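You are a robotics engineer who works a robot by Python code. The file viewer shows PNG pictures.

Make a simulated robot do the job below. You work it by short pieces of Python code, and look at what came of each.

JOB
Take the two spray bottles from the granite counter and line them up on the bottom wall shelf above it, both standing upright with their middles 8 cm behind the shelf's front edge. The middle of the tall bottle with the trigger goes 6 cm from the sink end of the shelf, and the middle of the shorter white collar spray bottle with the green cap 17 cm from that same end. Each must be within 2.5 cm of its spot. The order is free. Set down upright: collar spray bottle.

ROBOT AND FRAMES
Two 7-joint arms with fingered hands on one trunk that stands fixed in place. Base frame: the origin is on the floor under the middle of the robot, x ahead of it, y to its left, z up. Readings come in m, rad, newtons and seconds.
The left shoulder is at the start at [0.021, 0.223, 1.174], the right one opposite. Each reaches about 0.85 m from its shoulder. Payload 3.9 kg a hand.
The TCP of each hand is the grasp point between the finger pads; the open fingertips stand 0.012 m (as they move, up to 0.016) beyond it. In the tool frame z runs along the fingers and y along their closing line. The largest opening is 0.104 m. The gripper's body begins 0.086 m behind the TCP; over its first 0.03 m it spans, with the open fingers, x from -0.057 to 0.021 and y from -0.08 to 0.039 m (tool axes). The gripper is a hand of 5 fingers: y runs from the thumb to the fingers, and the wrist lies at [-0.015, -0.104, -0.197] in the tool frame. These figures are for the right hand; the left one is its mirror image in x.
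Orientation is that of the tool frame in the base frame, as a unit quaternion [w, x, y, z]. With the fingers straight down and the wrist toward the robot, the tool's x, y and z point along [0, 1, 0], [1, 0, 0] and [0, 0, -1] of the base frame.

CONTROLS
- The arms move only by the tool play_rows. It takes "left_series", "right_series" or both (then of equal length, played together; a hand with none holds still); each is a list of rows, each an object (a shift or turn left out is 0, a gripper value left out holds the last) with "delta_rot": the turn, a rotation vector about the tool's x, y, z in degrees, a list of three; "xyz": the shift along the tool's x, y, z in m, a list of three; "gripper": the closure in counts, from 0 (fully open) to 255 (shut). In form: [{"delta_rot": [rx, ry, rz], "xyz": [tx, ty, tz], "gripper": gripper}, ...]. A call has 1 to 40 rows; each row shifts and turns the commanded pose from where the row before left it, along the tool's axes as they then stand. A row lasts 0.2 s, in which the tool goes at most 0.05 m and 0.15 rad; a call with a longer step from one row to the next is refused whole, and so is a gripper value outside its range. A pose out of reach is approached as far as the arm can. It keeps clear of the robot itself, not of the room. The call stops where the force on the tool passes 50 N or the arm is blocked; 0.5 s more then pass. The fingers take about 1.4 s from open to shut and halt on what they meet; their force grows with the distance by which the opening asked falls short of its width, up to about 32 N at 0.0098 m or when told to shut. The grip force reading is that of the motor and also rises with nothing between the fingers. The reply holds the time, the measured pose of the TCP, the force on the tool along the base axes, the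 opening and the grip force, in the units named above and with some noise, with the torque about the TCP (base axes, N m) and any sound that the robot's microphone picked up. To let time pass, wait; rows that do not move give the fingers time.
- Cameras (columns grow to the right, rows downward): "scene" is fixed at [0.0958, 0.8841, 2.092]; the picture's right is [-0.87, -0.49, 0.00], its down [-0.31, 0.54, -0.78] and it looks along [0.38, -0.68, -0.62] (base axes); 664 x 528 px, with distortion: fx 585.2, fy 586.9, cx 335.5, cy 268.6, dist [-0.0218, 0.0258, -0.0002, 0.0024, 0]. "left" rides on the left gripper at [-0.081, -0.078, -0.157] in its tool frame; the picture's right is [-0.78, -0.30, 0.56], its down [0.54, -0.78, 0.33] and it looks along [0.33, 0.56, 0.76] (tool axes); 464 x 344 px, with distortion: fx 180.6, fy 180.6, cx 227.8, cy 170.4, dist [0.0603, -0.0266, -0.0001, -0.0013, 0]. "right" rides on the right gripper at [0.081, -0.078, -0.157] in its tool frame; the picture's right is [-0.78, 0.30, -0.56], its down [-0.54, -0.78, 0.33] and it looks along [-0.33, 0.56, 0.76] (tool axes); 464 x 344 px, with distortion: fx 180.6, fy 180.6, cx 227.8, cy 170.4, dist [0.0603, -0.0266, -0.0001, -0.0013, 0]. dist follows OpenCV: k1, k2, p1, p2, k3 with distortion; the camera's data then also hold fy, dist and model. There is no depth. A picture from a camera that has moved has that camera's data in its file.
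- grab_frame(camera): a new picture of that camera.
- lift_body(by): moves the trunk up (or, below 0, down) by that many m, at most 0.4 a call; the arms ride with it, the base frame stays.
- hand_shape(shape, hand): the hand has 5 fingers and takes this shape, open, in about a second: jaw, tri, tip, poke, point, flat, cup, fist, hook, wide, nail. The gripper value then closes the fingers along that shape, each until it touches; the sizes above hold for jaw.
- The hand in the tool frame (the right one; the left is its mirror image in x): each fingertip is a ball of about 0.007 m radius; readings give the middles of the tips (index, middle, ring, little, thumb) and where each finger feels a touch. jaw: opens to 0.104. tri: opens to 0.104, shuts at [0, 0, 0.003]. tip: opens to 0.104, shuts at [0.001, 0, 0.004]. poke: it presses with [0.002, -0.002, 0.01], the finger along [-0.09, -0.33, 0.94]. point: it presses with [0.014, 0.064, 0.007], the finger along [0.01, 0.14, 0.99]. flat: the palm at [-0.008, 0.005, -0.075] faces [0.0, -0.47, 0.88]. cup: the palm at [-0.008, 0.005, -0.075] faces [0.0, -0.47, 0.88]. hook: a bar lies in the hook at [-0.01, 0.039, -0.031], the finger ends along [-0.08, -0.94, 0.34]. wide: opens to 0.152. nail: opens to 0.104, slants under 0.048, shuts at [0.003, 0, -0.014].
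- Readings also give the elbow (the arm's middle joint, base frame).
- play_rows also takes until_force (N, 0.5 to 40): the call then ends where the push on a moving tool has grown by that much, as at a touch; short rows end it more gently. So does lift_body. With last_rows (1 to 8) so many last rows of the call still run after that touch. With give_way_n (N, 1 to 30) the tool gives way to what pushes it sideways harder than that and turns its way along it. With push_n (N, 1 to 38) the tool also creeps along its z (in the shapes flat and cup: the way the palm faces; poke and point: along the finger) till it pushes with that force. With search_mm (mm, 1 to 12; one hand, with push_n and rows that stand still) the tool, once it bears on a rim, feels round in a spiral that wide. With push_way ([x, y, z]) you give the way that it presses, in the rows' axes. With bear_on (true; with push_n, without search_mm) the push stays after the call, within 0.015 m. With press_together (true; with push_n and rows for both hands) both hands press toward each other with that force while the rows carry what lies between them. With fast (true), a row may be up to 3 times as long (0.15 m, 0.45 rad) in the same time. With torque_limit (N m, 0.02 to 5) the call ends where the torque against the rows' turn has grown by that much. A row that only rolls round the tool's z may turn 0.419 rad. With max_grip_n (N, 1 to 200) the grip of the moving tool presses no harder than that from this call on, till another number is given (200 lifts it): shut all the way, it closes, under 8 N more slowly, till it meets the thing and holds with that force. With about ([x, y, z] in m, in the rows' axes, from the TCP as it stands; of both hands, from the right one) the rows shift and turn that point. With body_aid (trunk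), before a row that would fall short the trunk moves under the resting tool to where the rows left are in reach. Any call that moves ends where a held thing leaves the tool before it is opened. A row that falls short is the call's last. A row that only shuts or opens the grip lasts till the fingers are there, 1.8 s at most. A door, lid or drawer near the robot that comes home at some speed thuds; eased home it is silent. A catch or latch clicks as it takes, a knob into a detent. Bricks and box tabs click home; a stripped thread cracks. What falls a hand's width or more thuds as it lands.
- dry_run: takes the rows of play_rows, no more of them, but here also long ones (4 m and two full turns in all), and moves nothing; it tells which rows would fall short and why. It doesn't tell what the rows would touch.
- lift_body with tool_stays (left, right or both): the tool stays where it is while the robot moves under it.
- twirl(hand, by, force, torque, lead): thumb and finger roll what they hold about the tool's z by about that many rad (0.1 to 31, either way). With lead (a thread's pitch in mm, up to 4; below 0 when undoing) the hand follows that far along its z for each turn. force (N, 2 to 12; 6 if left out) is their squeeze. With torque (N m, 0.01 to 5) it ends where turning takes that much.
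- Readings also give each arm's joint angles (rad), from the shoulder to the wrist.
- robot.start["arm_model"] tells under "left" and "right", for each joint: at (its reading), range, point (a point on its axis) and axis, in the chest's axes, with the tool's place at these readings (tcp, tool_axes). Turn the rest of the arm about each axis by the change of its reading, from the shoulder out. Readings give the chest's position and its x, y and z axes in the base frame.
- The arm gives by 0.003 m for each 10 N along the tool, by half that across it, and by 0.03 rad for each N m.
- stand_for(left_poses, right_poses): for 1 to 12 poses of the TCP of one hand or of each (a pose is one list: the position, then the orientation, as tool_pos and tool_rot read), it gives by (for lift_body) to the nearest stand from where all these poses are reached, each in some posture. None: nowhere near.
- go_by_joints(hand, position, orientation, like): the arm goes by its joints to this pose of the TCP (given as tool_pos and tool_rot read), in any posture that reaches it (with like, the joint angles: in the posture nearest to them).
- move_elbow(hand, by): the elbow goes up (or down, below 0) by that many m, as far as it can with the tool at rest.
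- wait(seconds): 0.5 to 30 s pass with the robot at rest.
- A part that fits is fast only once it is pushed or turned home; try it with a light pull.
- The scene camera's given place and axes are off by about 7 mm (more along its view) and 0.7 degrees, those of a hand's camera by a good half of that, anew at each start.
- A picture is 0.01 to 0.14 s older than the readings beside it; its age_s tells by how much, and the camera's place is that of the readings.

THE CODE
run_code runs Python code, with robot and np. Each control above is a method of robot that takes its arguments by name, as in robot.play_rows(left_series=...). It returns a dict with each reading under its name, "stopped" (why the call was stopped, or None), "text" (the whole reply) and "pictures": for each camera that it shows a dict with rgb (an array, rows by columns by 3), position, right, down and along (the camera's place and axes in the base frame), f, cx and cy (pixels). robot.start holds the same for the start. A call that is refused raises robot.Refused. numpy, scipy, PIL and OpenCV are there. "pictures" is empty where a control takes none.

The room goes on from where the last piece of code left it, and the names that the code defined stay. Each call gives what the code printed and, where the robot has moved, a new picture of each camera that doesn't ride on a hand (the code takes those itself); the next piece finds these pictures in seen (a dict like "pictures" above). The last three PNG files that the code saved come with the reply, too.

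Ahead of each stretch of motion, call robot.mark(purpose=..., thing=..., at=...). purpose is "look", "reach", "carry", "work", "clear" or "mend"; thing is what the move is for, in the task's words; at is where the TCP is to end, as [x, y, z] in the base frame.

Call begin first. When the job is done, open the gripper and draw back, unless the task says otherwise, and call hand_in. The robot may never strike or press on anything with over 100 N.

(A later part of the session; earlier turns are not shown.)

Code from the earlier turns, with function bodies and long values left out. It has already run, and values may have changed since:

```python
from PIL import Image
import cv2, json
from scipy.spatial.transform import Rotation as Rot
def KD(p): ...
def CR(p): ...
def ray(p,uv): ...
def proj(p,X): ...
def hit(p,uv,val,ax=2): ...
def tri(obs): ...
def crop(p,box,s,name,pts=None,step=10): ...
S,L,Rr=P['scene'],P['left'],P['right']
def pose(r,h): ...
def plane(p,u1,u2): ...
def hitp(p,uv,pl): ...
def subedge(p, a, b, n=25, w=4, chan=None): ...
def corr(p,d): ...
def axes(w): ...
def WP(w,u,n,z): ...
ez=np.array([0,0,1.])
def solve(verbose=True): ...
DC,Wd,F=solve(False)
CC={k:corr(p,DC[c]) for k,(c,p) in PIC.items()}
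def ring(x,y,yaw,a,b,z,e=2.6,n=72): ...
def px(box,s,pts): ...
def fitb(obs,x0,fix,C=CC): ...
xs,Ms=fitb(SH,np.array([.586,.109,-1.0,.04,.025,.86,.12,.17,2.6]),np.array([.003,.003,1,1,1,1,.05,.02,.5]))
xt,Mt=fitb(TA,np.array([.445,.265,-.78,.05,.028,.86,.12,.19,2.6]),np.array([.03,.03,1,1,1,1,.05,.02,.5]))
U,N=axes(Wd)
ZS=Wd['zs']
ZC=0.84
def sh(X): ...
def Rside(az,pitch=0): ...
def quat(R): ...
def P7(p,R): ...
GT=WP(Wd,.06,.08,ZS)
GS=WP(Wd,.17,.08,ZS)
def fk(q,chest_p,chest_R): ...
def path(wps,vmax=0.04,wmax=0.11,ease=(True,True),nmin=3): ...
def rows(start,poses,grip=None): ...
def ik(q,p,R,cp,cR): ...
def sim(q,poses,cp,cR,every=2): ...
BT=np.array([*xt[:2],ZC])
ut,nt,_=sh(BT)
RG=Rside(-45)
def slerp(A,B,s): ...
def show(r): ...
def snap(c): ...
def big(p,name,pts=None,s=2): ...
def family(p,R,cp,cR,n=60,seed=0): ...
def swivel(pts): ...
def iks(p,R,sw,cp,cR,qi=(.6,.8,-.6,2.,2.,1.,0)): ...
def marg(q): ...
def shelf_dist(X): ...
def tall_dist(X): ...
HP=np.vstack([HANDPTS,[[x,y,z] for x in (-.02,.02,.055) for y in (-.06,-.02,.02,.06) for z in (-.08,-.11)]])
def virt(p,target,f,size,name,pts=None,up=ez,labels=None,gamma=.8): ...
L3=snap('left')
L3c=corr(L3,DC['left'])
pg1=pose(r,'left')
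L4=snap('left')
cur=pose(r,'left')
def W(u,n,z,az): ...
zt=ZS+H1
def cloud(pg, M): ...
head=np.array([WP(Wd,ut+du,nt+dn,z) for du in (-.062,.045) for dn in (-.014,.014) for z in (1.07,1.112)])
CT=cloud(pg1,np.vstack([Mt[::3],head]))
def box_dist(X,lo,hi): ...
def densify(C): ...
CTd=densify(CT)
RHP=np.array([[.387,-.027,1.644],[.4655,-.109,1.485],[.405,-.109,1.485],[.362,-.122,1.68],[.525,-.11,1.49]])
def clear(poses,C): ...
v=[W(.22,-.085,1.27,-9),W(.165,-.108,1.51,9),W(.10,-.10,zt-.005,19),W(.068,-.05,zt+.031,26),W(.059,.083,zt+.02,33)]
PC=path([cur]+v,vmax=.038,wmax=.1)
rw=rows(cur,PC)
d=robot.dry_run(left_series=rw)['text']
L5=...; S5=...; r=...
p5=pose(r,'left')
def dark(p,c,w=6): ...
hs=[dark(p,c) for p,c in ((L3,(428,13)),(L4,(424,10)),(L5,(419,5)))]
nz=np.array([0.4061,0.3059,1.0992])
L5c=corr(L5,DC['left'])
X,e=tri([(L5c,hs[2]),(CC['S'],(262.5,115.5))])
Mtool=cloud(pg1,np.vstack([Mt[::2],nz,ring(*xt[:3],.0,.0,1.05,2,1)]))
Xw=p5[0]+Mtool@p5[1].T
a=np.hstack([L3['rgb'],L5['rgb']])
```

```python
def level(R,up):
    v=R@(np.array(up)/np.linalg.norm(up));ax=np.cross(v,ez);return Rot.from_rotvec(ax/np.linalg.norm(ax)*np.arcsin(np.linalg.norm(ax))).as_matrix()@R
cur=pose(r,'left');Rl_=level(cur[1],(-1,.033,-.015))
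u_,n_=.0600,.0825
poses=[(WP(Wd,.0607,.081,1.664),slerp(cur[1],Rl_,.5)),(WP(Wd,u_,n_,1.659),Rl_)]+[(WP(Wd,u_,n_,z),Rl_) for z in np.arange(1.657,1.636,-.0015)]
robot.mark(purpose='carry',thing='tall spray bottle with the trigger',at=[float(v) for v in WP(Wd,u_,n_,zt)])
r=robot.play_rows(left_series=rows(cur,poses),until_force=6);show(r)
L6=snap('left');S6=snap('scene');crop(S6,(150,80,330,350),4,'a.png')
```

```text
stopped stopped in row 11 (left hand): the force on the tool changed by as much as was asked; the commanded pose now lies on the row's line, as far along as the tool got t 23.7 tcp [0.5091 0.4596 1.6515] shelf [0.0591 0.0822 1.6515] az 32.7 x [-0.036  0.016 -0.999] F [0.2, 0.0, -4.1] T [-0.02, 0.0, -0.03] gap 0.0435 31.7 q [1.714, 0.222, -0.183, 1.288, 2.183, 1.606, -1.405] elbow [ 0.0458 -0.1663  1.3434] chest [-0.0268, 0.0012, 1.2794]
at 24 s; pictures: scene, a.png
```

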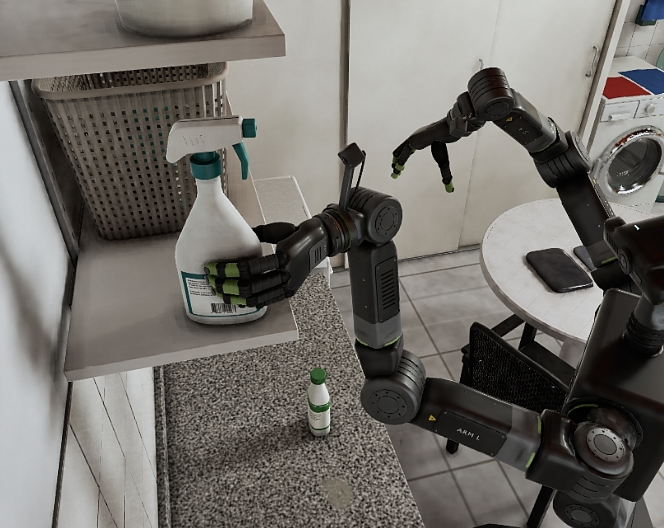

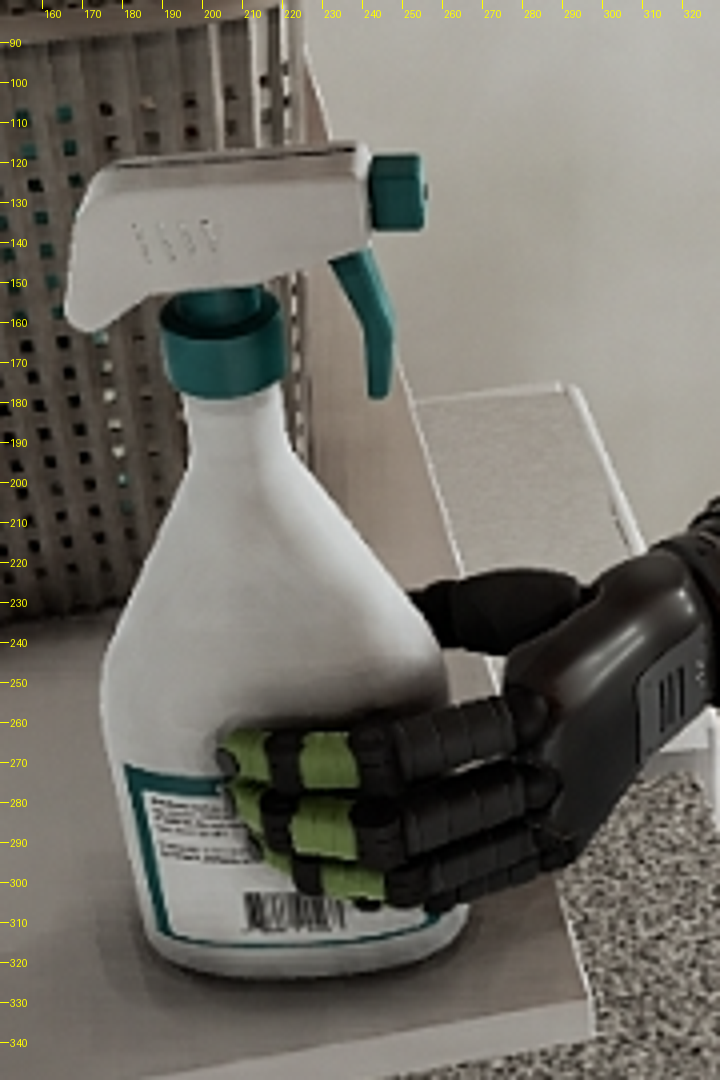

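```python
cur=pose(r,'left')
robot.mark(purpose='clear',thing='tall spray bottle with the trigger',at=[float(v) for v in cur[0]-.15*cur[1][:,2]])
r=robot.play_rows(left_series=[{'xyz':[.0007,0,0]},{'gripper':0}]);show(r)
S7=snap('scene');L7=snap('left');crop(S7,(150,80,330,350),4,'a.png');big(L7,'b.png')
cur=pose(r,'left');zax=cur[1][:,2].copy();zax[2]=0
BS=np.array([*xs[:2],ZC]);us,ns,_=sh(BS);ns-=.001
v=[(cur[0]-.075*zax+[0,0,.003],cur[1]),W(.045,-.075,1.645,26),W(.10,-.11,1.57,16),W(.20,-.105,1.40,2),W(.255,-.095,1.2,-20),W(.25,-.105,1.03,-41),W(us-.095,ns,.955,-45)]
PD=path([cur]+v,vmax=.042,wmax=.11)
TALLW=cur[0]+CTd@cur[1].T
for i,(p,R) in enumerate(PD):
    H=p+HP@R.T;w=p+R@[.015,-.104,-.197]
    print(i,sh(p).round(3),'az %.0f'%np.degrees(np.arctan2(R[1,2],R[0,2])),'shelf %.3f tall %.3f short %.3f rh %.3f'%(shelf_dist(H).min(),np.linalg.norm(H[:,None]-TALLW[None],axis=2).min(),box_dist(H,(us-.035,ns-.027,ZC),(us+.035,ns+.027,1.04)).min(),np.linalg.norm(RHP-w,axis=1).min()))
PE=path([PD[-1],W(us,ns,.931,-45)],vmax=.025)
print(robot.dry_run(left_series=rows(cur,PD+PE))['text'])
```

```text
stopped None t 29.7 tcp [0.5096 0.4611 1.6495] shelf [0.0584 0.0836 1.6495] az 32.8 x [-0.033  0.018 -0.999] F [-0.5, 0.1, 0.3] T [0.02, 0.01, 0.0] gap 0.0984 0.0 q [1.709, 0.223, -0.18, 1.29, 2.183, 1.604, -1.403] elbow [ 0.0473 -0.1679  1.3454] chest [-0.0286, 0.0008, 1.2792]
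0 [0.055 0.072 1.651] az 33 shelf 0.035 tall 0.024 short 0.606 rh 0.289
1 [0.048 0.049 1.652] az 33 shelf 0.044 tall 0.022 short 0.608 rh 0.278
2 [0.042 0.014 1.652] az 33 shelf 0.048 tall 0.033 short 0.609 rh 0.261
3 [ 0.043 -0.027  1.651] az 31 shelf 0.045 tall 0.066 short 0.608 rh 0.244
4 [ 0.044 -0.067  1.647] az 27 shelf 0.051 tall 0.086 short 0.607 rh 0.242
5 [ 0.06  -0.095  1.625] az 22 shelf 0.056 tall 0.093 short 0.586 rh 0.242
6 [ 0.083 -0.107  1.594] az 18 shelf 0.064 tall 0.095 short 0.552 rh 0.238
7 [ 0.106 -0.11   1.56 ] az 15 shelf 0.068 tall 0.091 short 0.515 rh 0.240
8 [ 0.129 -0.109  1.527] az 12 shelf 0.060 tall 0.089 short 0.478 rh 0.247
9 [ 0.152 -0.108  1.492] az 9 shelf 0.061 tall 0.105 short 0.439 rh 0.257
10 [ 0.173 -0.107  1.457] az 7 shelf 0.078 tall 0.131 short 0.401 rh 0.267
11 [ 0.191 -0.106  1.421] az 4 shelf 0.106 tall 0.164 short 0.363 rh 0.269
12 [ 0.207 -0.104  1.383] az 0 shelf 0.139 tall 0.199 short 0.325 rh 0.282
13 [ 0.221 -0.102  1.345] az -3 shelf 0.174 tall 0.233 short 0.287 rh 0.301
14 [ 0.235 -0.099  1.307] az -8 shelf 0.211 tall 0.269 short 0.250 rh 0.326
15 [ 0.246 -0.097  1.268] az -12 shelf 0.249 tall 0.306 short 0.211 rh 0.356
16 [ 0.253 -0.095  1.227] az -17 shelf 0.289 tall 0.344 short 0.174 rh 0.392
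17 [ 0.255 -0.095  1.187] az -22 shelf 0.329 tall 0.379 short 0.142 rh 0.433
18 [ 0.254 -0.097  1.146] az -27 shelf 0.370 tall 0.415 short 0.116 rh 0.477
19 [ 0.252 -0.099  1.105] az -33 shelf 0.410 tall 0.448 short 0.085 rh 0.522
20 [ 0.251 -0.102  1.065] az -38 shelf 0.441 tall 0.477 short 0.066 rh 0.564
21 [ 0.25  -0.105  1.024] az -41 shelf 0.475 tall 0.509 short 0.066 rh 0.603
22 [ 0.257 -0.108  0.99 ] az -44 shelf 0.505 tall 0.539 short 0.062 rh 0.630
23 [ 0.264 -0.11   0.967] az -45 shelf 0.527 tall 0.560 short 0.057 rh 0.647
24 [ 0.268 -0.112  0.955] az -45 shelf 0.538 tall 0.571 short 0.054 rh 0.655
every row is in reach
left fingertips at the last pose, as now bent (base frame): [[0.635, 0.148, 0.938], [0.635, 0.147, 0.921], [0.633, 0.15, 0.904], [0.618, 0.161, 0.889], [0.55, 0.065, 0.931]]
at 30 s; pictures: scene, a.png, b.png
```

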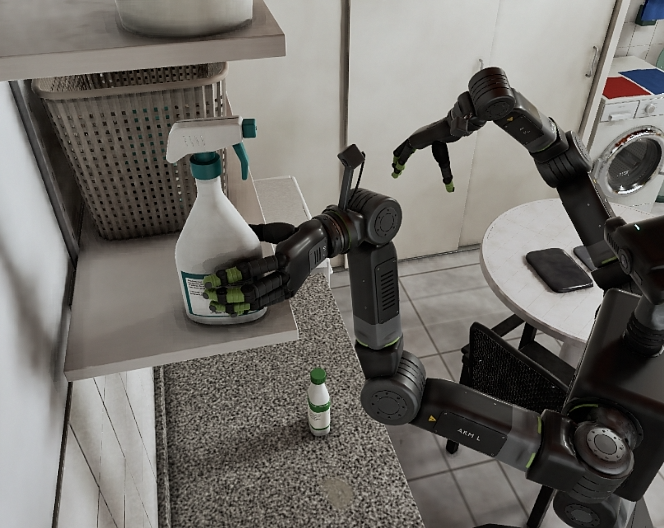

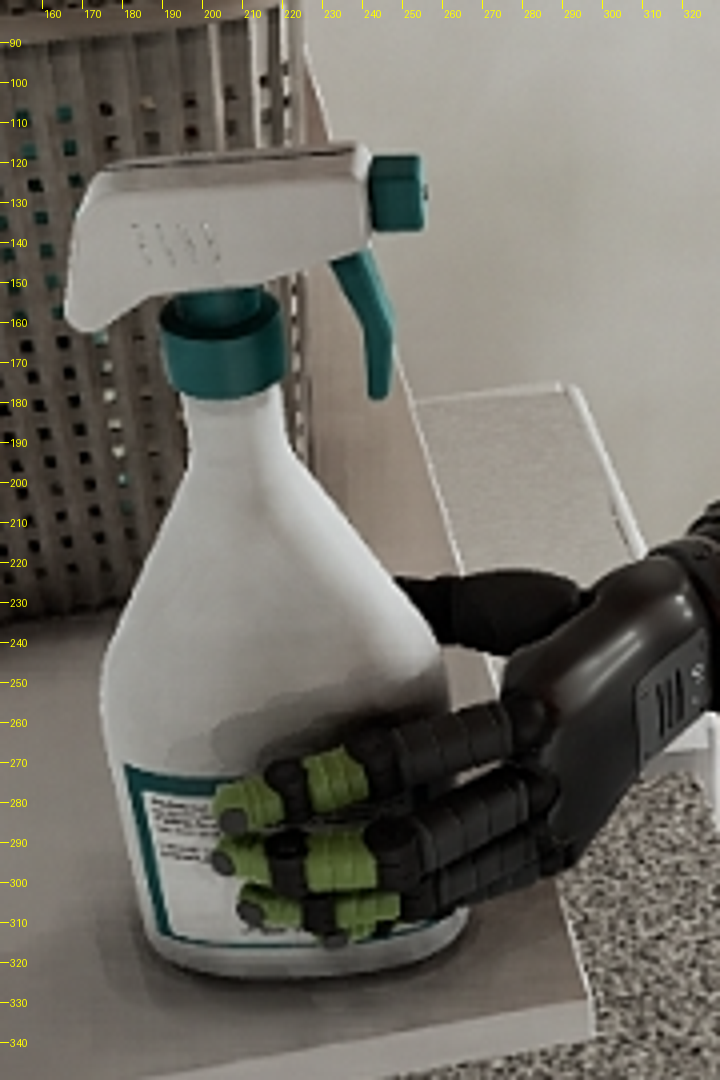

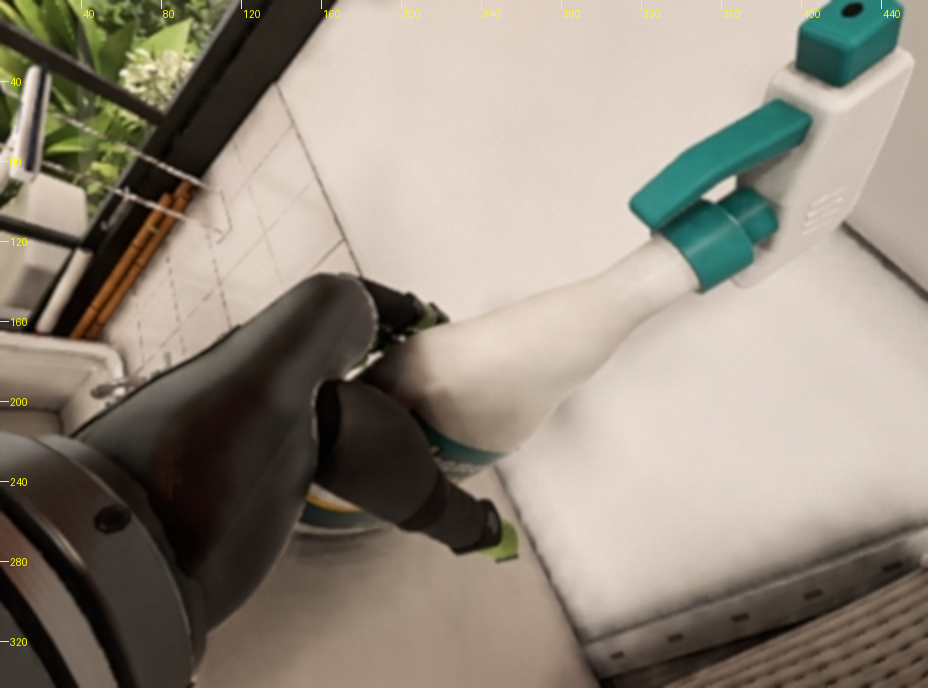

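```python
zs2=ZS+.092
up=[W(.34,-.10,1.08,-36),W(.30,-.09,1.28,-14),W(.23,-.10,1.51,5),W(.17,-.10,zs2-.005,18),W(.145,-.05,zs2+.028,27),W(.172,.082,zs2+.015,30)]
PF=path([PE[-1]]+up,vmax=.04,wmax=.1)
print(robot.dry_run(left_series=rows(cur,PD[::2]+PE[-1:]+PF[::2]+PF[-1:]))['text'])
rw=rows(cur,PD)
robot.mark(purpose='reach',thing='white collar spray bottle with the green cap',at=[float(v) for v in PE[-1][0]])
r=robot.play_rows(left_series=rw);show(r)
L8=snap('left');S8=snap('scene');L8c=corr(L8,DC['left'])
pts=np.vstack([ring(*xs[:5],ZC+h,xs[8],40) for h in (0,.06,.09,.12)]+[ring(*xs[:3],.018,.018,1.0407,2,20)])
V8=virt(L8c,BS+[0,0,.11],750,(700,800),'a.png',pts)
crop(S8,(270,340,420,500),6,'b.png')
```

```text
every row is in reach
left fingertips at the last pose, as now bent (base frame): [[0.562, 0.432, 1.673], [0.563, 0.433, 1.656], [0.56, 0.431, 1.639], [0.546, 0.419, 1.624], [0.62, 0.328, 1.667]]
stopped None t 35.9 tcp [0.523  0.1745 0.9561] shelf [ 0.2702 -0.11    0.9561] az -44.7 x [ 0.004 -0.002 -1.   ] F [-0.2, -0.4, 0.2] T [-0.02, -0.01, -0.02] gap 0.0984 0.0 q [-0.058, 0.22, -0.169, 1.677, 1.876, 0.054, -0.099] elbow [-0.1733 -0.3885  0.9578] chest [-0.0285, 0.0005, 1.2778]
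at 36 s; pictures: scene, a.png, b.png
```

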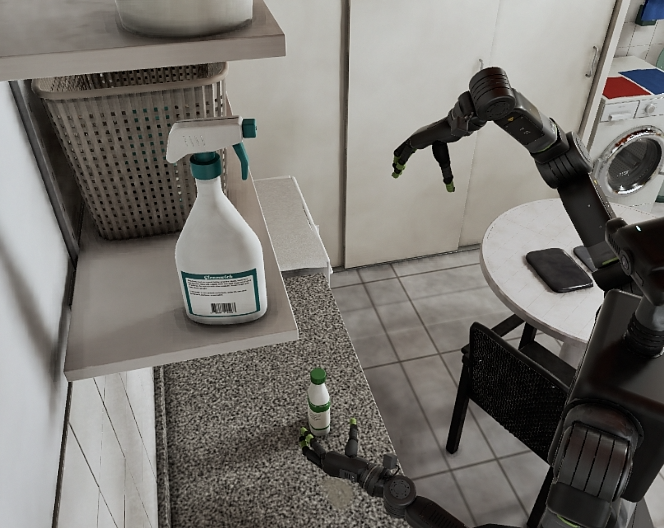

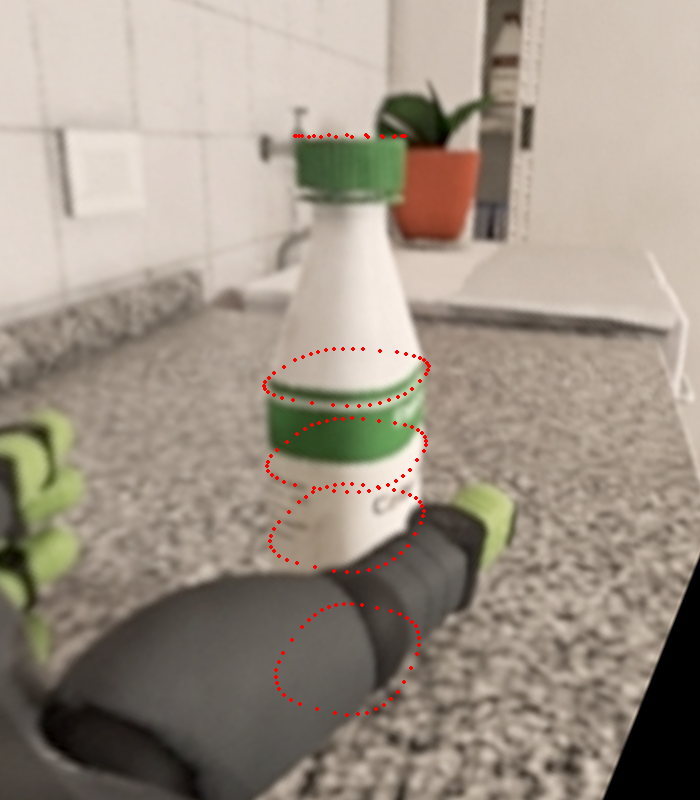

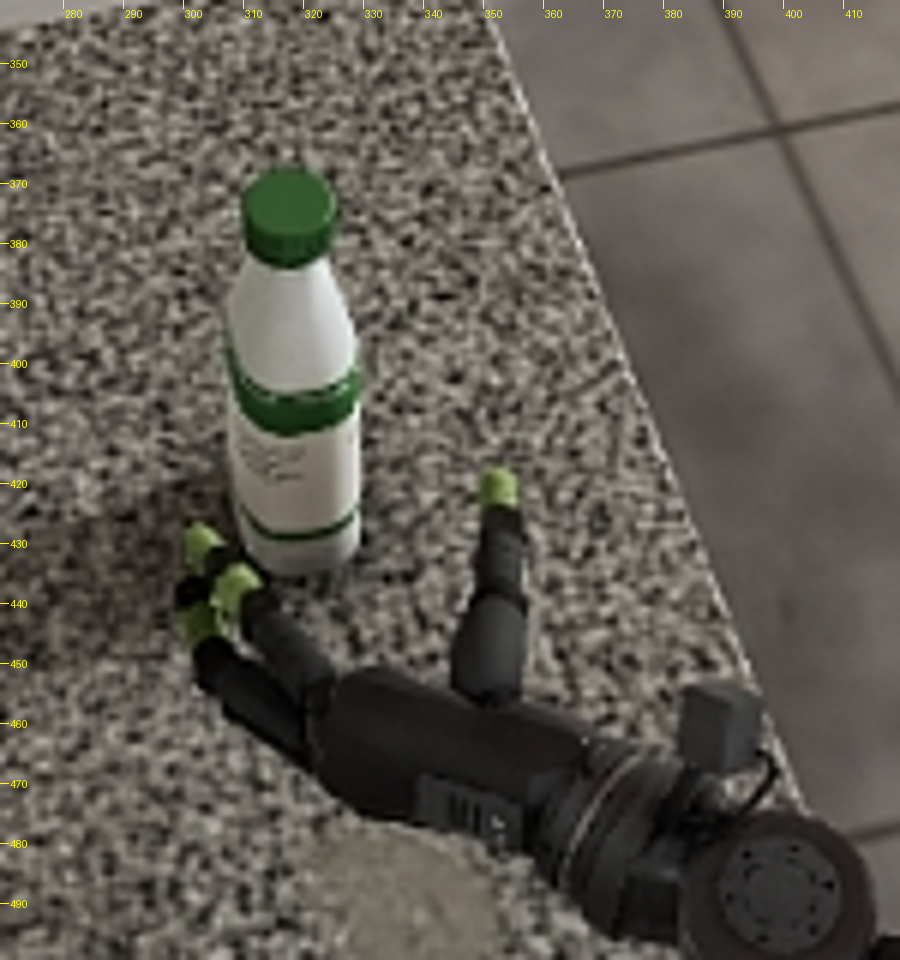

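```python
cur=pose(r,'left');G2=WP(Wd,us-.002,ns-.001,.933)
PE=path([cur,(WP(Wd,us-.05,ns-.001,.942),RG),(G2,RG)],vmax=.025)
PF=path([PE[-1]]+up,vmax=.04,wmax=.1)
d=robot.dry_run(left_series=rows(cur,PE+PF))['text'];print(d)
if d.startswith('every row'):
    robot.mark(purpose='reach',thing='white collar spray bottle with the green cap',at=[float(v) for v in G2])
    r=robot.play_rows(left_series=rows(cur,PE)+[{'gripper':255}]);show(r);print(r.get('left_touch'),r['left_fingertips'])
    L9=snap('left');S9=snap('scene');L9c=corr(L9,DC['left'])
    V9=virt(L9c,BS+[0,0,.11],480,(700,800),'a.png',pts)
    crop(S9,(270,340,420,500),6,'b.png')
```

```text
every row is in reach
left fingertips at the last pose, as now bent (base frame): [[0.564, 0.431, 1.672], [0.564, 0.431, 1.655], [0.561, 0.429, 1.638], [0.546, 0.417, 1.623], [0.621, 0.327, 1.666]]
stopped None t 41.3 tcp [0.5862 0.108  0.9316] shelf [ 0.3619 -0.1125  0.9316] az -45.3 x [ 0.002  0.008 -1.   ] F [1.4, 0.3, 0.3] T [0.11, -0.13, -0.01] gap 0.0528 31.8 q [0.129, -0.119, 0.0, 1.377, 1.953, -0.136, -0.511] elbow [-0.0561 -0.4215  0.9558] chest [-0.0293, -0.0003, 1.2767]
[[-0.0069, 0.0342, -0.0084], [0.0118, 0.0335, 0.0039], [0.028, 0.032, 0.0003], None, [-0.0008, -0.0177, 0.0021]] [[-0.0051, 0.038, 0.0064], [0.0117, 0.037, 0.0042], [0.0291, 0.0369, -0.0002], [0.0415, 0.0382, -0.012], [-0.0017, -0.0219, 0.002]]
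at 41 s; pictures: scene, a.png, b.png
```

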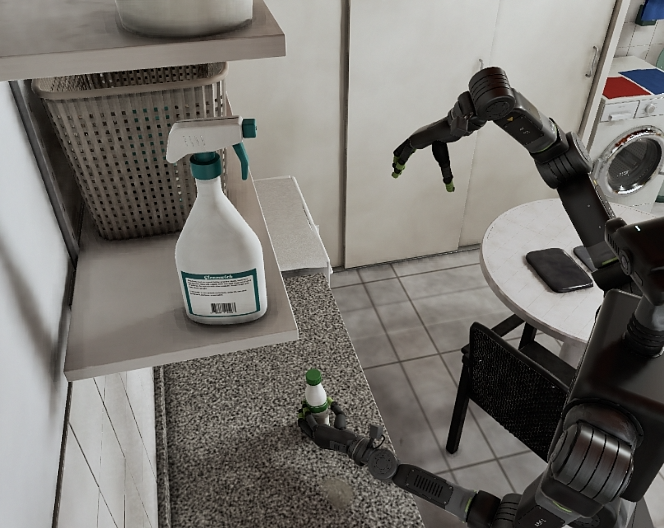

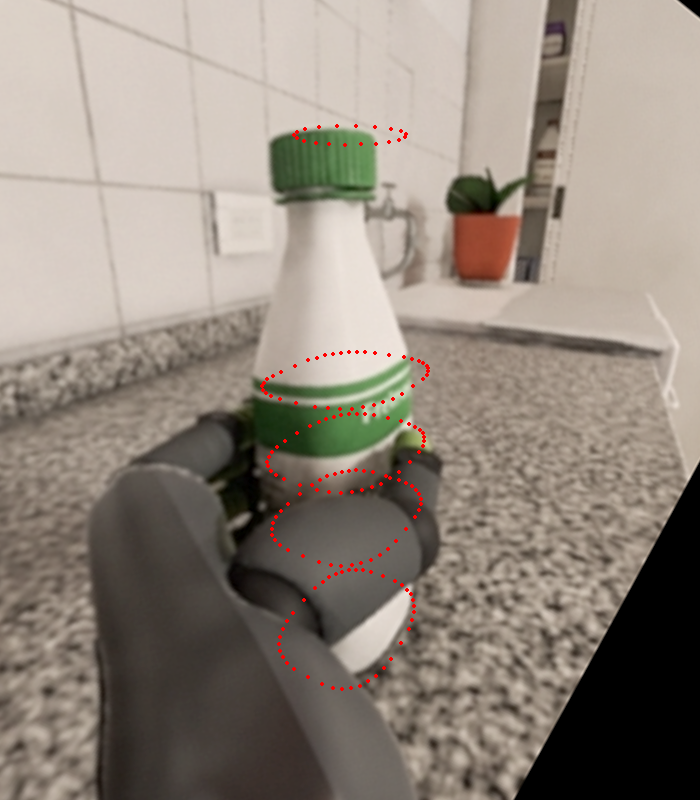

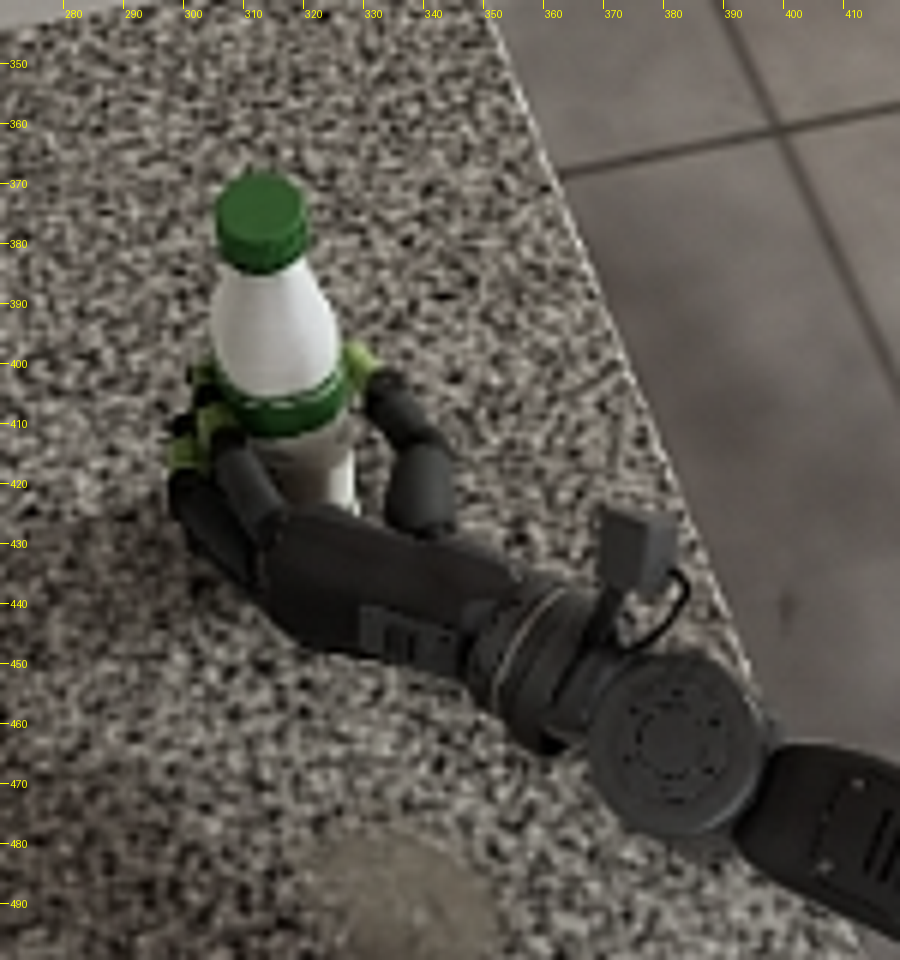

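```python
pg2=pose(r,'left');L7c=corr(L7,DC['left'])
X,e=tri([(CC['S'],(35,85)),(L5c,(440,290))]);print('basket rim back corner',sh(X),e)
for uv in [(227,68),(215,82),(130,90)]:print(sh(hit(CC['S'],uv,X[2])))
# cap in hand
def green_blob(p,c,w):
    a=p['rgb'].astype(float);m=((a[...,1]-a[...,0]>12)&(a[...,1]-a[...,2]>15)).astype(np.uint8)
    n,lab,stt,cen=cv2.connectedComponentsWithStats(m);k=lab[int(c[1]),int(c[0])];return cen[k],stt[k]
for p,c in ((S,(317,375)),(S9,(313,375))):print(green_blob(p,c,10))
capc=tri([(CC['S'],green_blob(S,(317,375),9)[0]),(L8c,green_blob(L8,proj(L8c,[xs[0],xs[1],1.031])[0],9)[0])]);print(capc,sh(capc[0]))
c9=tri([(CC['S'],green_blob(S9,(313,375),9)[0]),(L9c,green_blob(L9,proj(L9c,[xs[0]+.007,xs[1]+.007,1.031])[0],9)[0])]);print(c9,sh(c9[0]),(c9[0]-pg2[0])@pg2[1])
# tall bottle on the shelf
bb=(150,80)
TA2={'S':px(bb,4,[(101,690),(108,760),(125,850),(143,930),(165,960),(230,977),(300,979),(380,971),(440,953),(467,925),(447,680),(420,600),(340,500),(160,550)])}
crop(S8,(150,80,330,350),4,'a.png')
crop(S8,(165,260,285,345),9,'b.png')
```

```text
basket rim back corner [0.2537 0.2742 1.8046] [0.0036, 0.0036]
[0.2642 0.032  1.8046]
[0.2181 0.0529 1.8046]
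[0.2177 0.1584 1.8046]
(array([318.0333, 375.6667]), array([311, 368,  15,  17, 210], dtype=int32))
(array([313.4398, 376.5972]), array([306, 369,  16,  17, 216], dtype=int32))
(array([0.5865, 0.1083, 1.0312]), [0.0013, 0.0013]) [ 0.3619 -0.1121  1.0312]
(array([0.5937, 0.1161, 1.0327]), [0.0021, 0.0021]) [ 0.3615 -0.1014  1.0327] [-0.101   0.0118 -0.0009]
at 41 s; pictures: a.png, b.png
```

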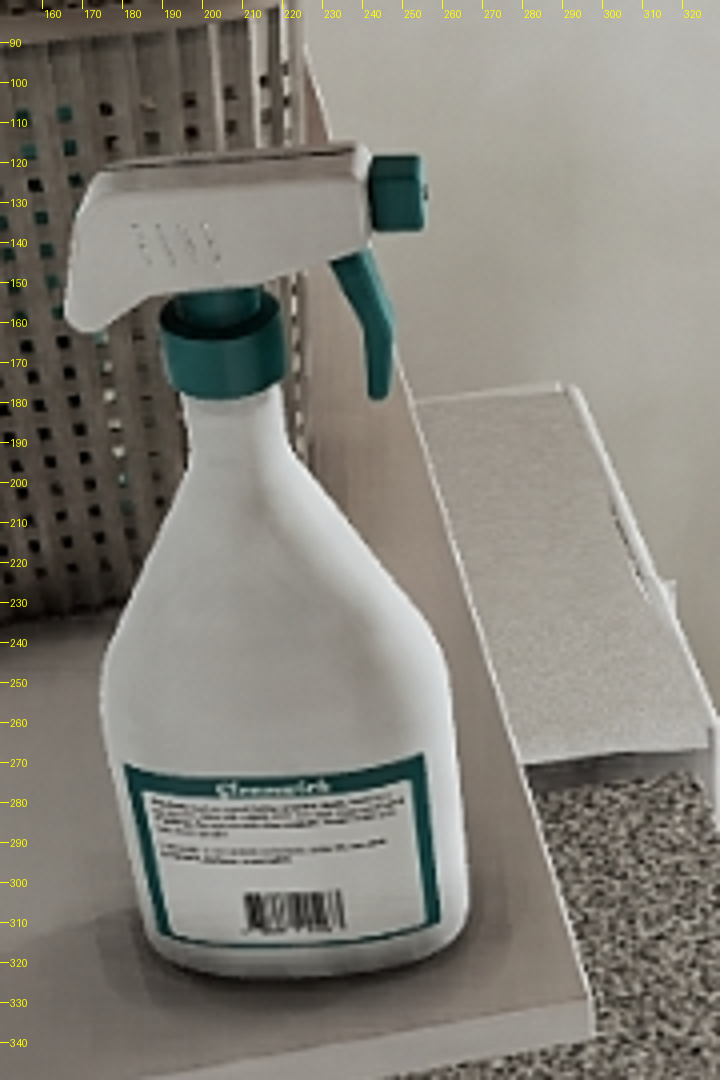

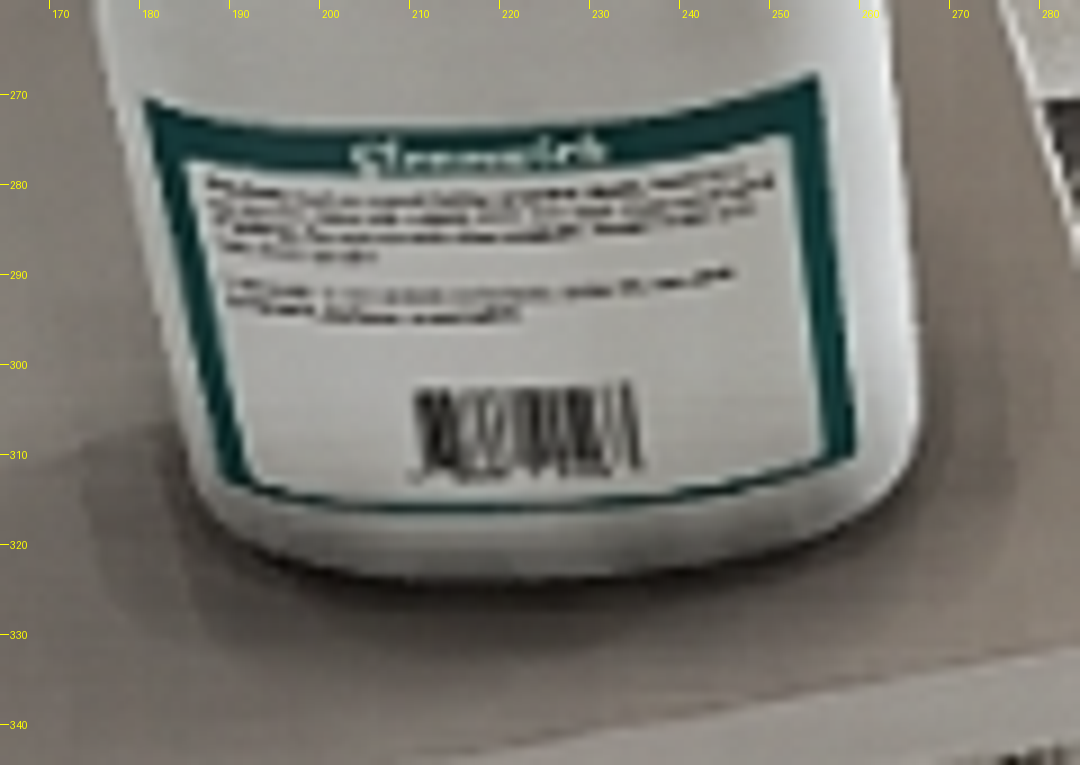

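```python
TA2={'S':px(bb,4,[(101,690),(108,760),(125,850),(143,930),(165,960),(230,977),(300,979),(380,971),(440,953),(467,925),(450,700),(420,605),(340,500),(160,550)])}
xt2,Mt2=fitb(TA2,np.array([*GT[:2],np.radians(33),.052,.028,ZS,.10,.19,2.56]),np.array([.05,.05,.2,.01,.001,.0005,.02,.02,.2]));print('tall at',sh([*xt2[:2],ZS]))
TALLW=densify(np.vstack([Mt2[::3]]));
CS=densify(np.vstack([cloud(pg2,Ms[::3]),cloud(pg2,ring(*xs[:3],.018,.018,1.041,2,12))])+[0,.008,0])
HG=np.array([[x,y,z] for x in (-.02,.02,.055) for y,z in ((.047,.012),(.06,-.015),(.064,-.035),(.045,-.075))]+[[0,-.035,.01],[0,-.055,-.035],[0,-.068,-.07],[-.081,-.078,-.157]])
cur=pose(r,'left');H2=pg2[0][2]-ZC+.002;z2=ZS+H2
UP2=(-1,.045,0);RP2=level(Rside(30),UP2)
v=[W(.357,-.11,1.0,-43),W(.30,-.095,1.28,-14),W(.235,-.10,1.51,5),W(.18,-.095,z2-.005,18),(WP(Wd,.158,-.045,z2+.027),level(Rside(27),UP2)),(WP(Wd,.176,.078,z2+.016),RP2)]
PF=path([cur]+v,vmax=.038,wmax=.1)
for i,(p,R) in enumerate(PF):
    X=p+CS@R.T;H=p+HG@R.T;w=p+R@[.015,-.104,-.197];A_=np.vstack([X[::5],H])
    print(i,sh(p).round(3),'shelf %.3f/%.3f tall %.3f basket %.3f rh %.3f'%(shelf_dist(X).min(),shelf_dist(H).min(),np.linalg.norm(A_[:,None]-TALLW[None],axis=2).min(),box_dist(A_,(.24,.035,ZS),(.6,.3,1.81)).min(),np.linalg.norm(RHP-w,axis=1).min()))
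rw=rows(cur,PF);d=robot.dry_run(left_series=rw+[{'xyz':[.02,0,0]}])['text'];print(d)
```

```text
[0.5066 0.4617 0.6369 0.0533 0.0282 1.5592 0.102  0.1772 2.6368] 36.492010955771015 0.5820639096810034
[0.001  0.0011 0.0372 0.0007 0.001  0.0005 0.0037 0.0033 0.1832]
tall at [0.0558 0.0819 1.5592]
0 [ 0.361 -0.112  0.943] shelf 0.494/0.549 tall 0.595 basket 0.521 rh 0.626
1 [ 0.36  -0.111  0.965] shelf 0.473/0.529 tall 0.575 basket 0.499 rh 0.606
2 [ 0.357 -0.11   0.996] shelf 0.442/0.501 tall 0.547 basket 0.469 rh 0.578
3 [ 0.353 -0.108  1.032] shelf 0.406/0.469 tall 0.514 basket 0.433 rh 0.545
4 [ 0.348 -0.106  1.069] shelf 0.370/0.439 tall 0.481 basket 0.398 rh 0.511
5 [ 0.341 -0.104  1.105] shelf 0.334/0.411 tall 0.448 basket 0.363 rh 0.477
6 [ 0.333 -0.101  1.141] shelf 0.298/0.382 tall 0.414 basket 0.328 rh 0.443
7 [ 0.325 -0.099  1.176] shelf 0.263/0.346 tall 0.382 basket 0.294 rh 0.410
8 [ 0.317 -0.097  1.212] shelf 0.228/0.311 tall 0.350 basket 0.260 rh 0.377
9 [ 0.308 -0.095  1.248] shelf 0.194/0.276 tall 0.320 basket 0.228 rh 0.345
10 [ 0.299 -0.095  1.284] shelf 0.161/0.241 tall 0.292 basket 0.197 rh 0.315
11 [ 0.29  -0.095  1.319] shelf 0.130/0.206 tall 0.266 basket 0.168 rh 0.288
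12 [ 0.281 -0.096  1.355] shelf 0.102/0.172 tall 0.243 basket 0.143 rh 0.264
13 [ 0.272 -0.097  1.39 ] shelf 0.081/0.140 tall 0.224 basket 0.123 rh 0.244
14 [ 0.261 -0.098  1.426] shelf 0.072/0.109 tall 0.204 basket 0.111 rh 0.229
15 [ 0.251 -0.099  1.461] shelf 0.071/0.082 tall 0.181 basket 0.108 rh 0.218
16 [ 0.24  -0.1    1.496] shelf 0.061/0.064 tall 0.163 basket 0.101 rh 0.210
17 [ 0.228 -0.1    1.531] shelf 0.059/0.061 tall 0.151 basket 0.095 rh 0.184
18 [ 0.216 -0.099  1.565] shelf 0.061/0.062 tall 0.144 basket 0.097 rh 0.163
19 [ 0.202 -0.098  1.6  ] shelf 0.060/0.063 tall 0.136 basket 0.101 rh 0.149
20 [ 0.188 -0.096  1.633] shelf 0.056/0.066 tall 0.129 basket 0.105 rh 0.140
21 [ 0.171 -0.086  1.661] shelf 0.048/0.073 tall 0.112 basket 0.106 rh 0.136
22 [ 0.159 -0.057  1.678] shelf 0.034/0.072 tall 0.082 basket 0.090 rh 0.144
23 [ 0.158 -0.02   1.68 ] shelf 0.028/0.068 tall 0.056 basket 0.070 rh 0.161
24 [0.161 0.016 1.678] shelf 0.027/0.066 tall 0.033 basket 0.047 rh 0.184
25 [0.166 0.047 1.675] shelf 0.023/0.063 tall 0.025 basket 0.037 rh 0.206
26 [0.172 0.068 1.671] shelf 0.020/0.059 tall 0.023 basket 0.028 rh 0.221
27 [0.176 0.078 1.669] shelf 0.017/0.057 tall 0.024 basket 0.021 rh 0.229
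every row is in reach
left fingertips at the last pose, as now bent (base frame): [[0.576, 0.417, 1.654], [0.574, 0.415, 1.637], [0.57, 0.413, 1.621], [0.558, 0.409, 1.607], [0.601, 0.363, 1.649]]
at 41 s; pictures: scene
```

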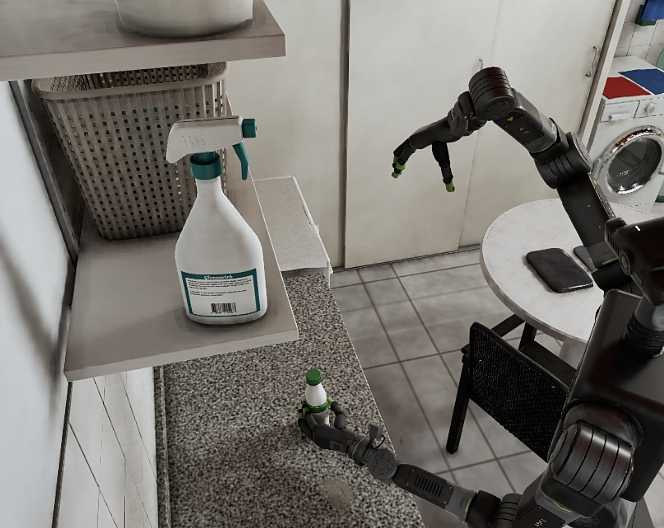

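```python
v=[W(.357,-.11,1.0,-43),W(.295,-.092,1.28,-14),W(.22,-.096,1.51,4),W(.165,-.09,z2-.005,17),(WP(Wd,.156,-.043,z2+.027),level(Rside(26),UP2)),(WP(Wd,.176,.078,z2+.016),RP2)]
PF=path([cur]+v,vmax=.038,wmax=.1)
rw=rows(cur,PF);d=robot.dry_run(left_series=rw)['text'];print(d)
if d.startswith('every row'):
    robot.mark(purpose='carry',thing='white collar spray bottle with the green cap',at=[float(v) for v in WP(Wd,.176,.078,z2)])
    r=robot.play_rows(left_series=rw);show(r);print(r.get('left_touch'))
    L10=snap('left');S10=snap('scene');L10c=corr(L10,DC['left'])
    a=np.hstack([L9['rgb'],L10['rgb']]);Image.fromarray(a).resize((1856,688),Image.BICUBIC).save('a.png')
    crop(S10,(130,60,380,350),4,'b.png')
```

```text
every row is in reach
left fingertips at the last pose, as now bent (base frame): [[0.577, 0.416, 1.674], [0.574, 0.414, 1.657], [0.57, 0.412, 1.641], [0.559, 0.408, 1.627], [0.602, 0.362, 1.669]]
stopped None t 48.1 tcp [0.591  0.3789 1.6669] shelf [0.174  0.0828 1.6669] az 30.0 x [-0.023  0.032 -0.999] F [-0.4, 0.7, -4.8] T [-0.07, -0.03, -0.03] gap 0.0515 31.7 q [1.88, 0.099, -0.382, 0.848, 2.25, 1.574, -1.091] elbow [ 0.0709 -0.2038  1.3958] chest [-0.0275, 0.0008, 1.2767]
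[[-0.0055, 0.0334, 0.0032], [0.0114, 0.0328, 0.0037], [0.0282, 0.032, -0.0006], None, [0.0003, -0.0169, 0.0015]]
at 48 s; pictures: scene, a.png, b.png
```

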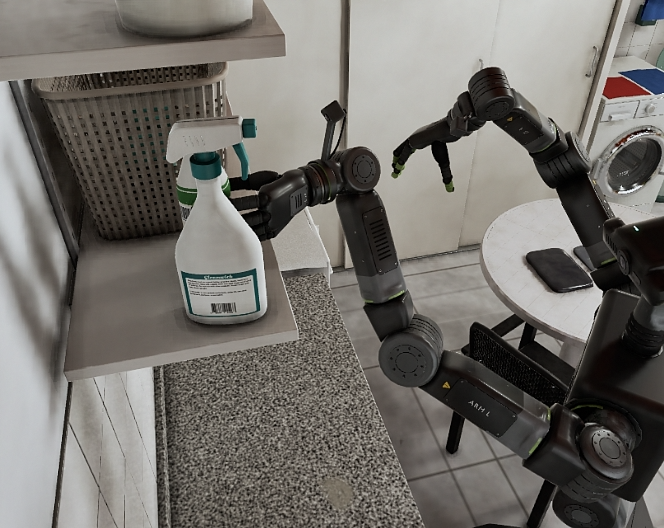

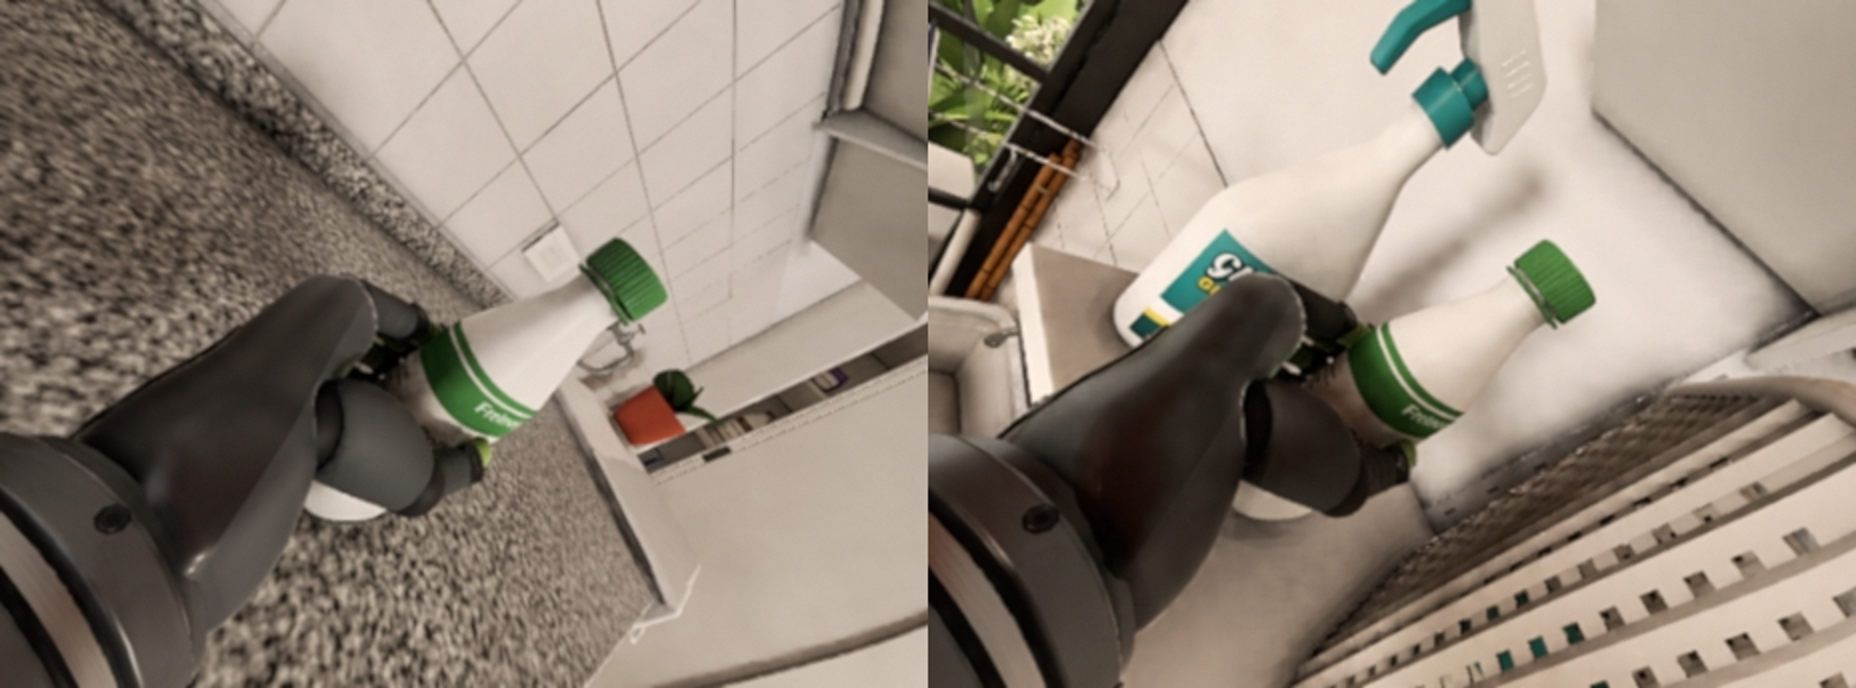

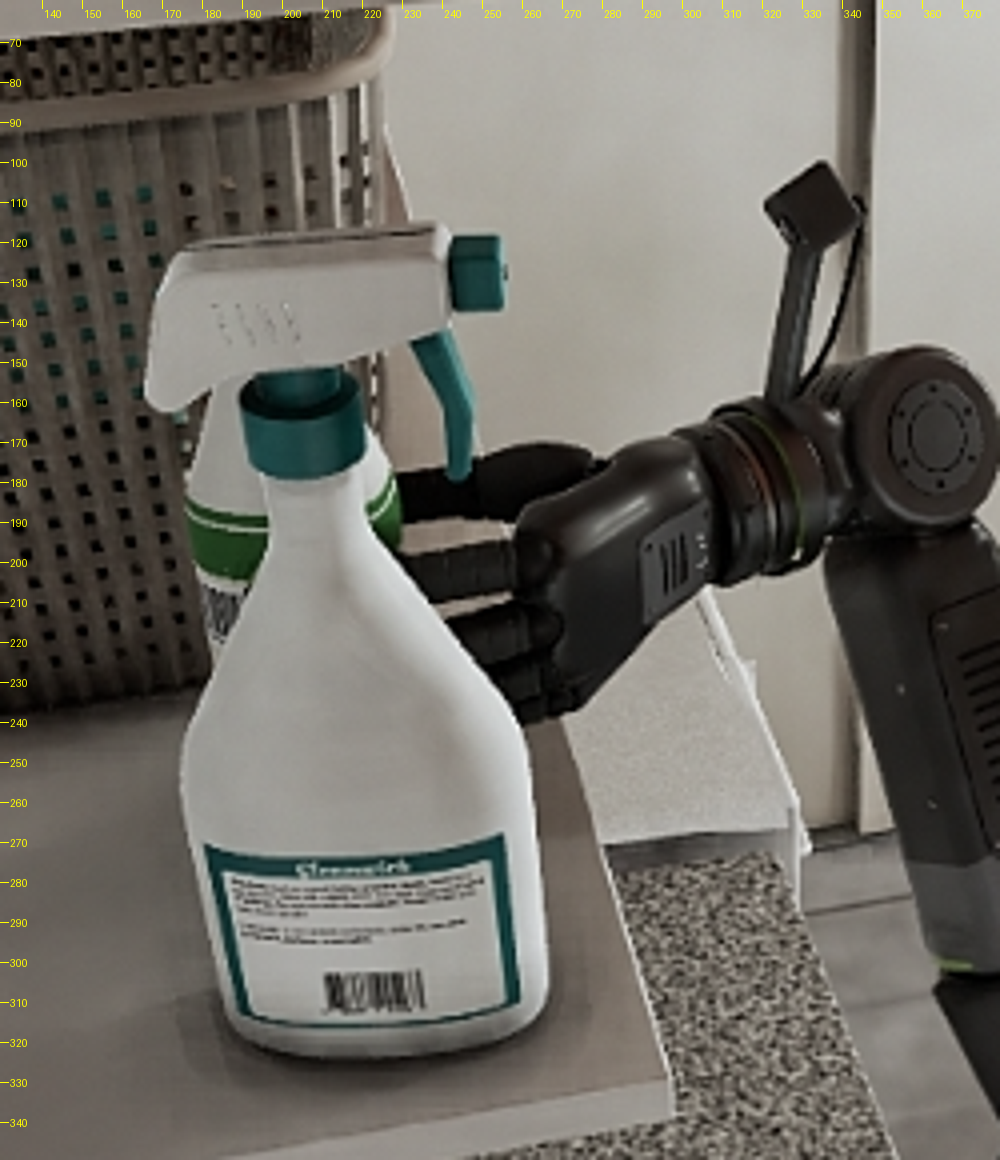

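```python
cur=pose(r,'left');p10=cur
print('bottle mid',sh(cur[0]+cur[1]@[0,.008,0]),'cap',sh(cur[0]+cur[1]@[-.101,.0115,-.001]))
V10=virt(L10c,cur[0]+[0,0,.02],420,(800,800),'a.png',np.vstack([ring(*(cur[0]+cur[1]@[0,.008,0])[:2],np.radians(28),.0345,.026,cur[0][2]+h,2.8,40) for h in (-.092,.028)]+[ring(*(cur[0]+cur[1]@[0,.008,0])[:2],0,.018,.018,cur[0][2]+.108,2,20)]))
# relative steps from the commanded pose
dW=0.003*U-0.003*N
steps=[dW*.5+[0,0,-.004],dW*.5+[0,0,-.004]]+[np.array([0,0,-.0015])]*14
rw=[{'xyz':[float(v) for v in cur[1].T@s]} for s in steps]
robot.mark(purpose='carry',thing='white collar spray bottle with the green cap',at=[float(v) for v in WP(Wd,.177,.08,z2)])
r=robot.play_rows(left_series=rw,until_force=4);show(r)
L11=snap('left');big(L11,'b.png')
```

```text
bottle mid [0.1663 0.0849 1.6672] cap [0.1666 0.0842 1.7683]
stopped stopped in row 10 (left hand): the force on the tool changed by as much as was asked; the commanded pose now lies on the row's line, as far along as the tool got t 50.6 tcp [0.5906 0.3745 1.6517] shelf [0.1769 0.0794 1.6517] az 30.0 x [-0.024  0.035 -0.999] F [0.3, 0.3, -2.6] T [0.03, 0.03, 0.01] gap 0.0513 31.7 q [1.82, 0.105, -0.379, 0.93, 2.238, 1.599, -1.107] elbow [ 0.0731 -0.2006  1.3759] chest [-0.0277, 0.0007, 1.2767]
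at 51 s; pictures: scene, a.png, b.png
```

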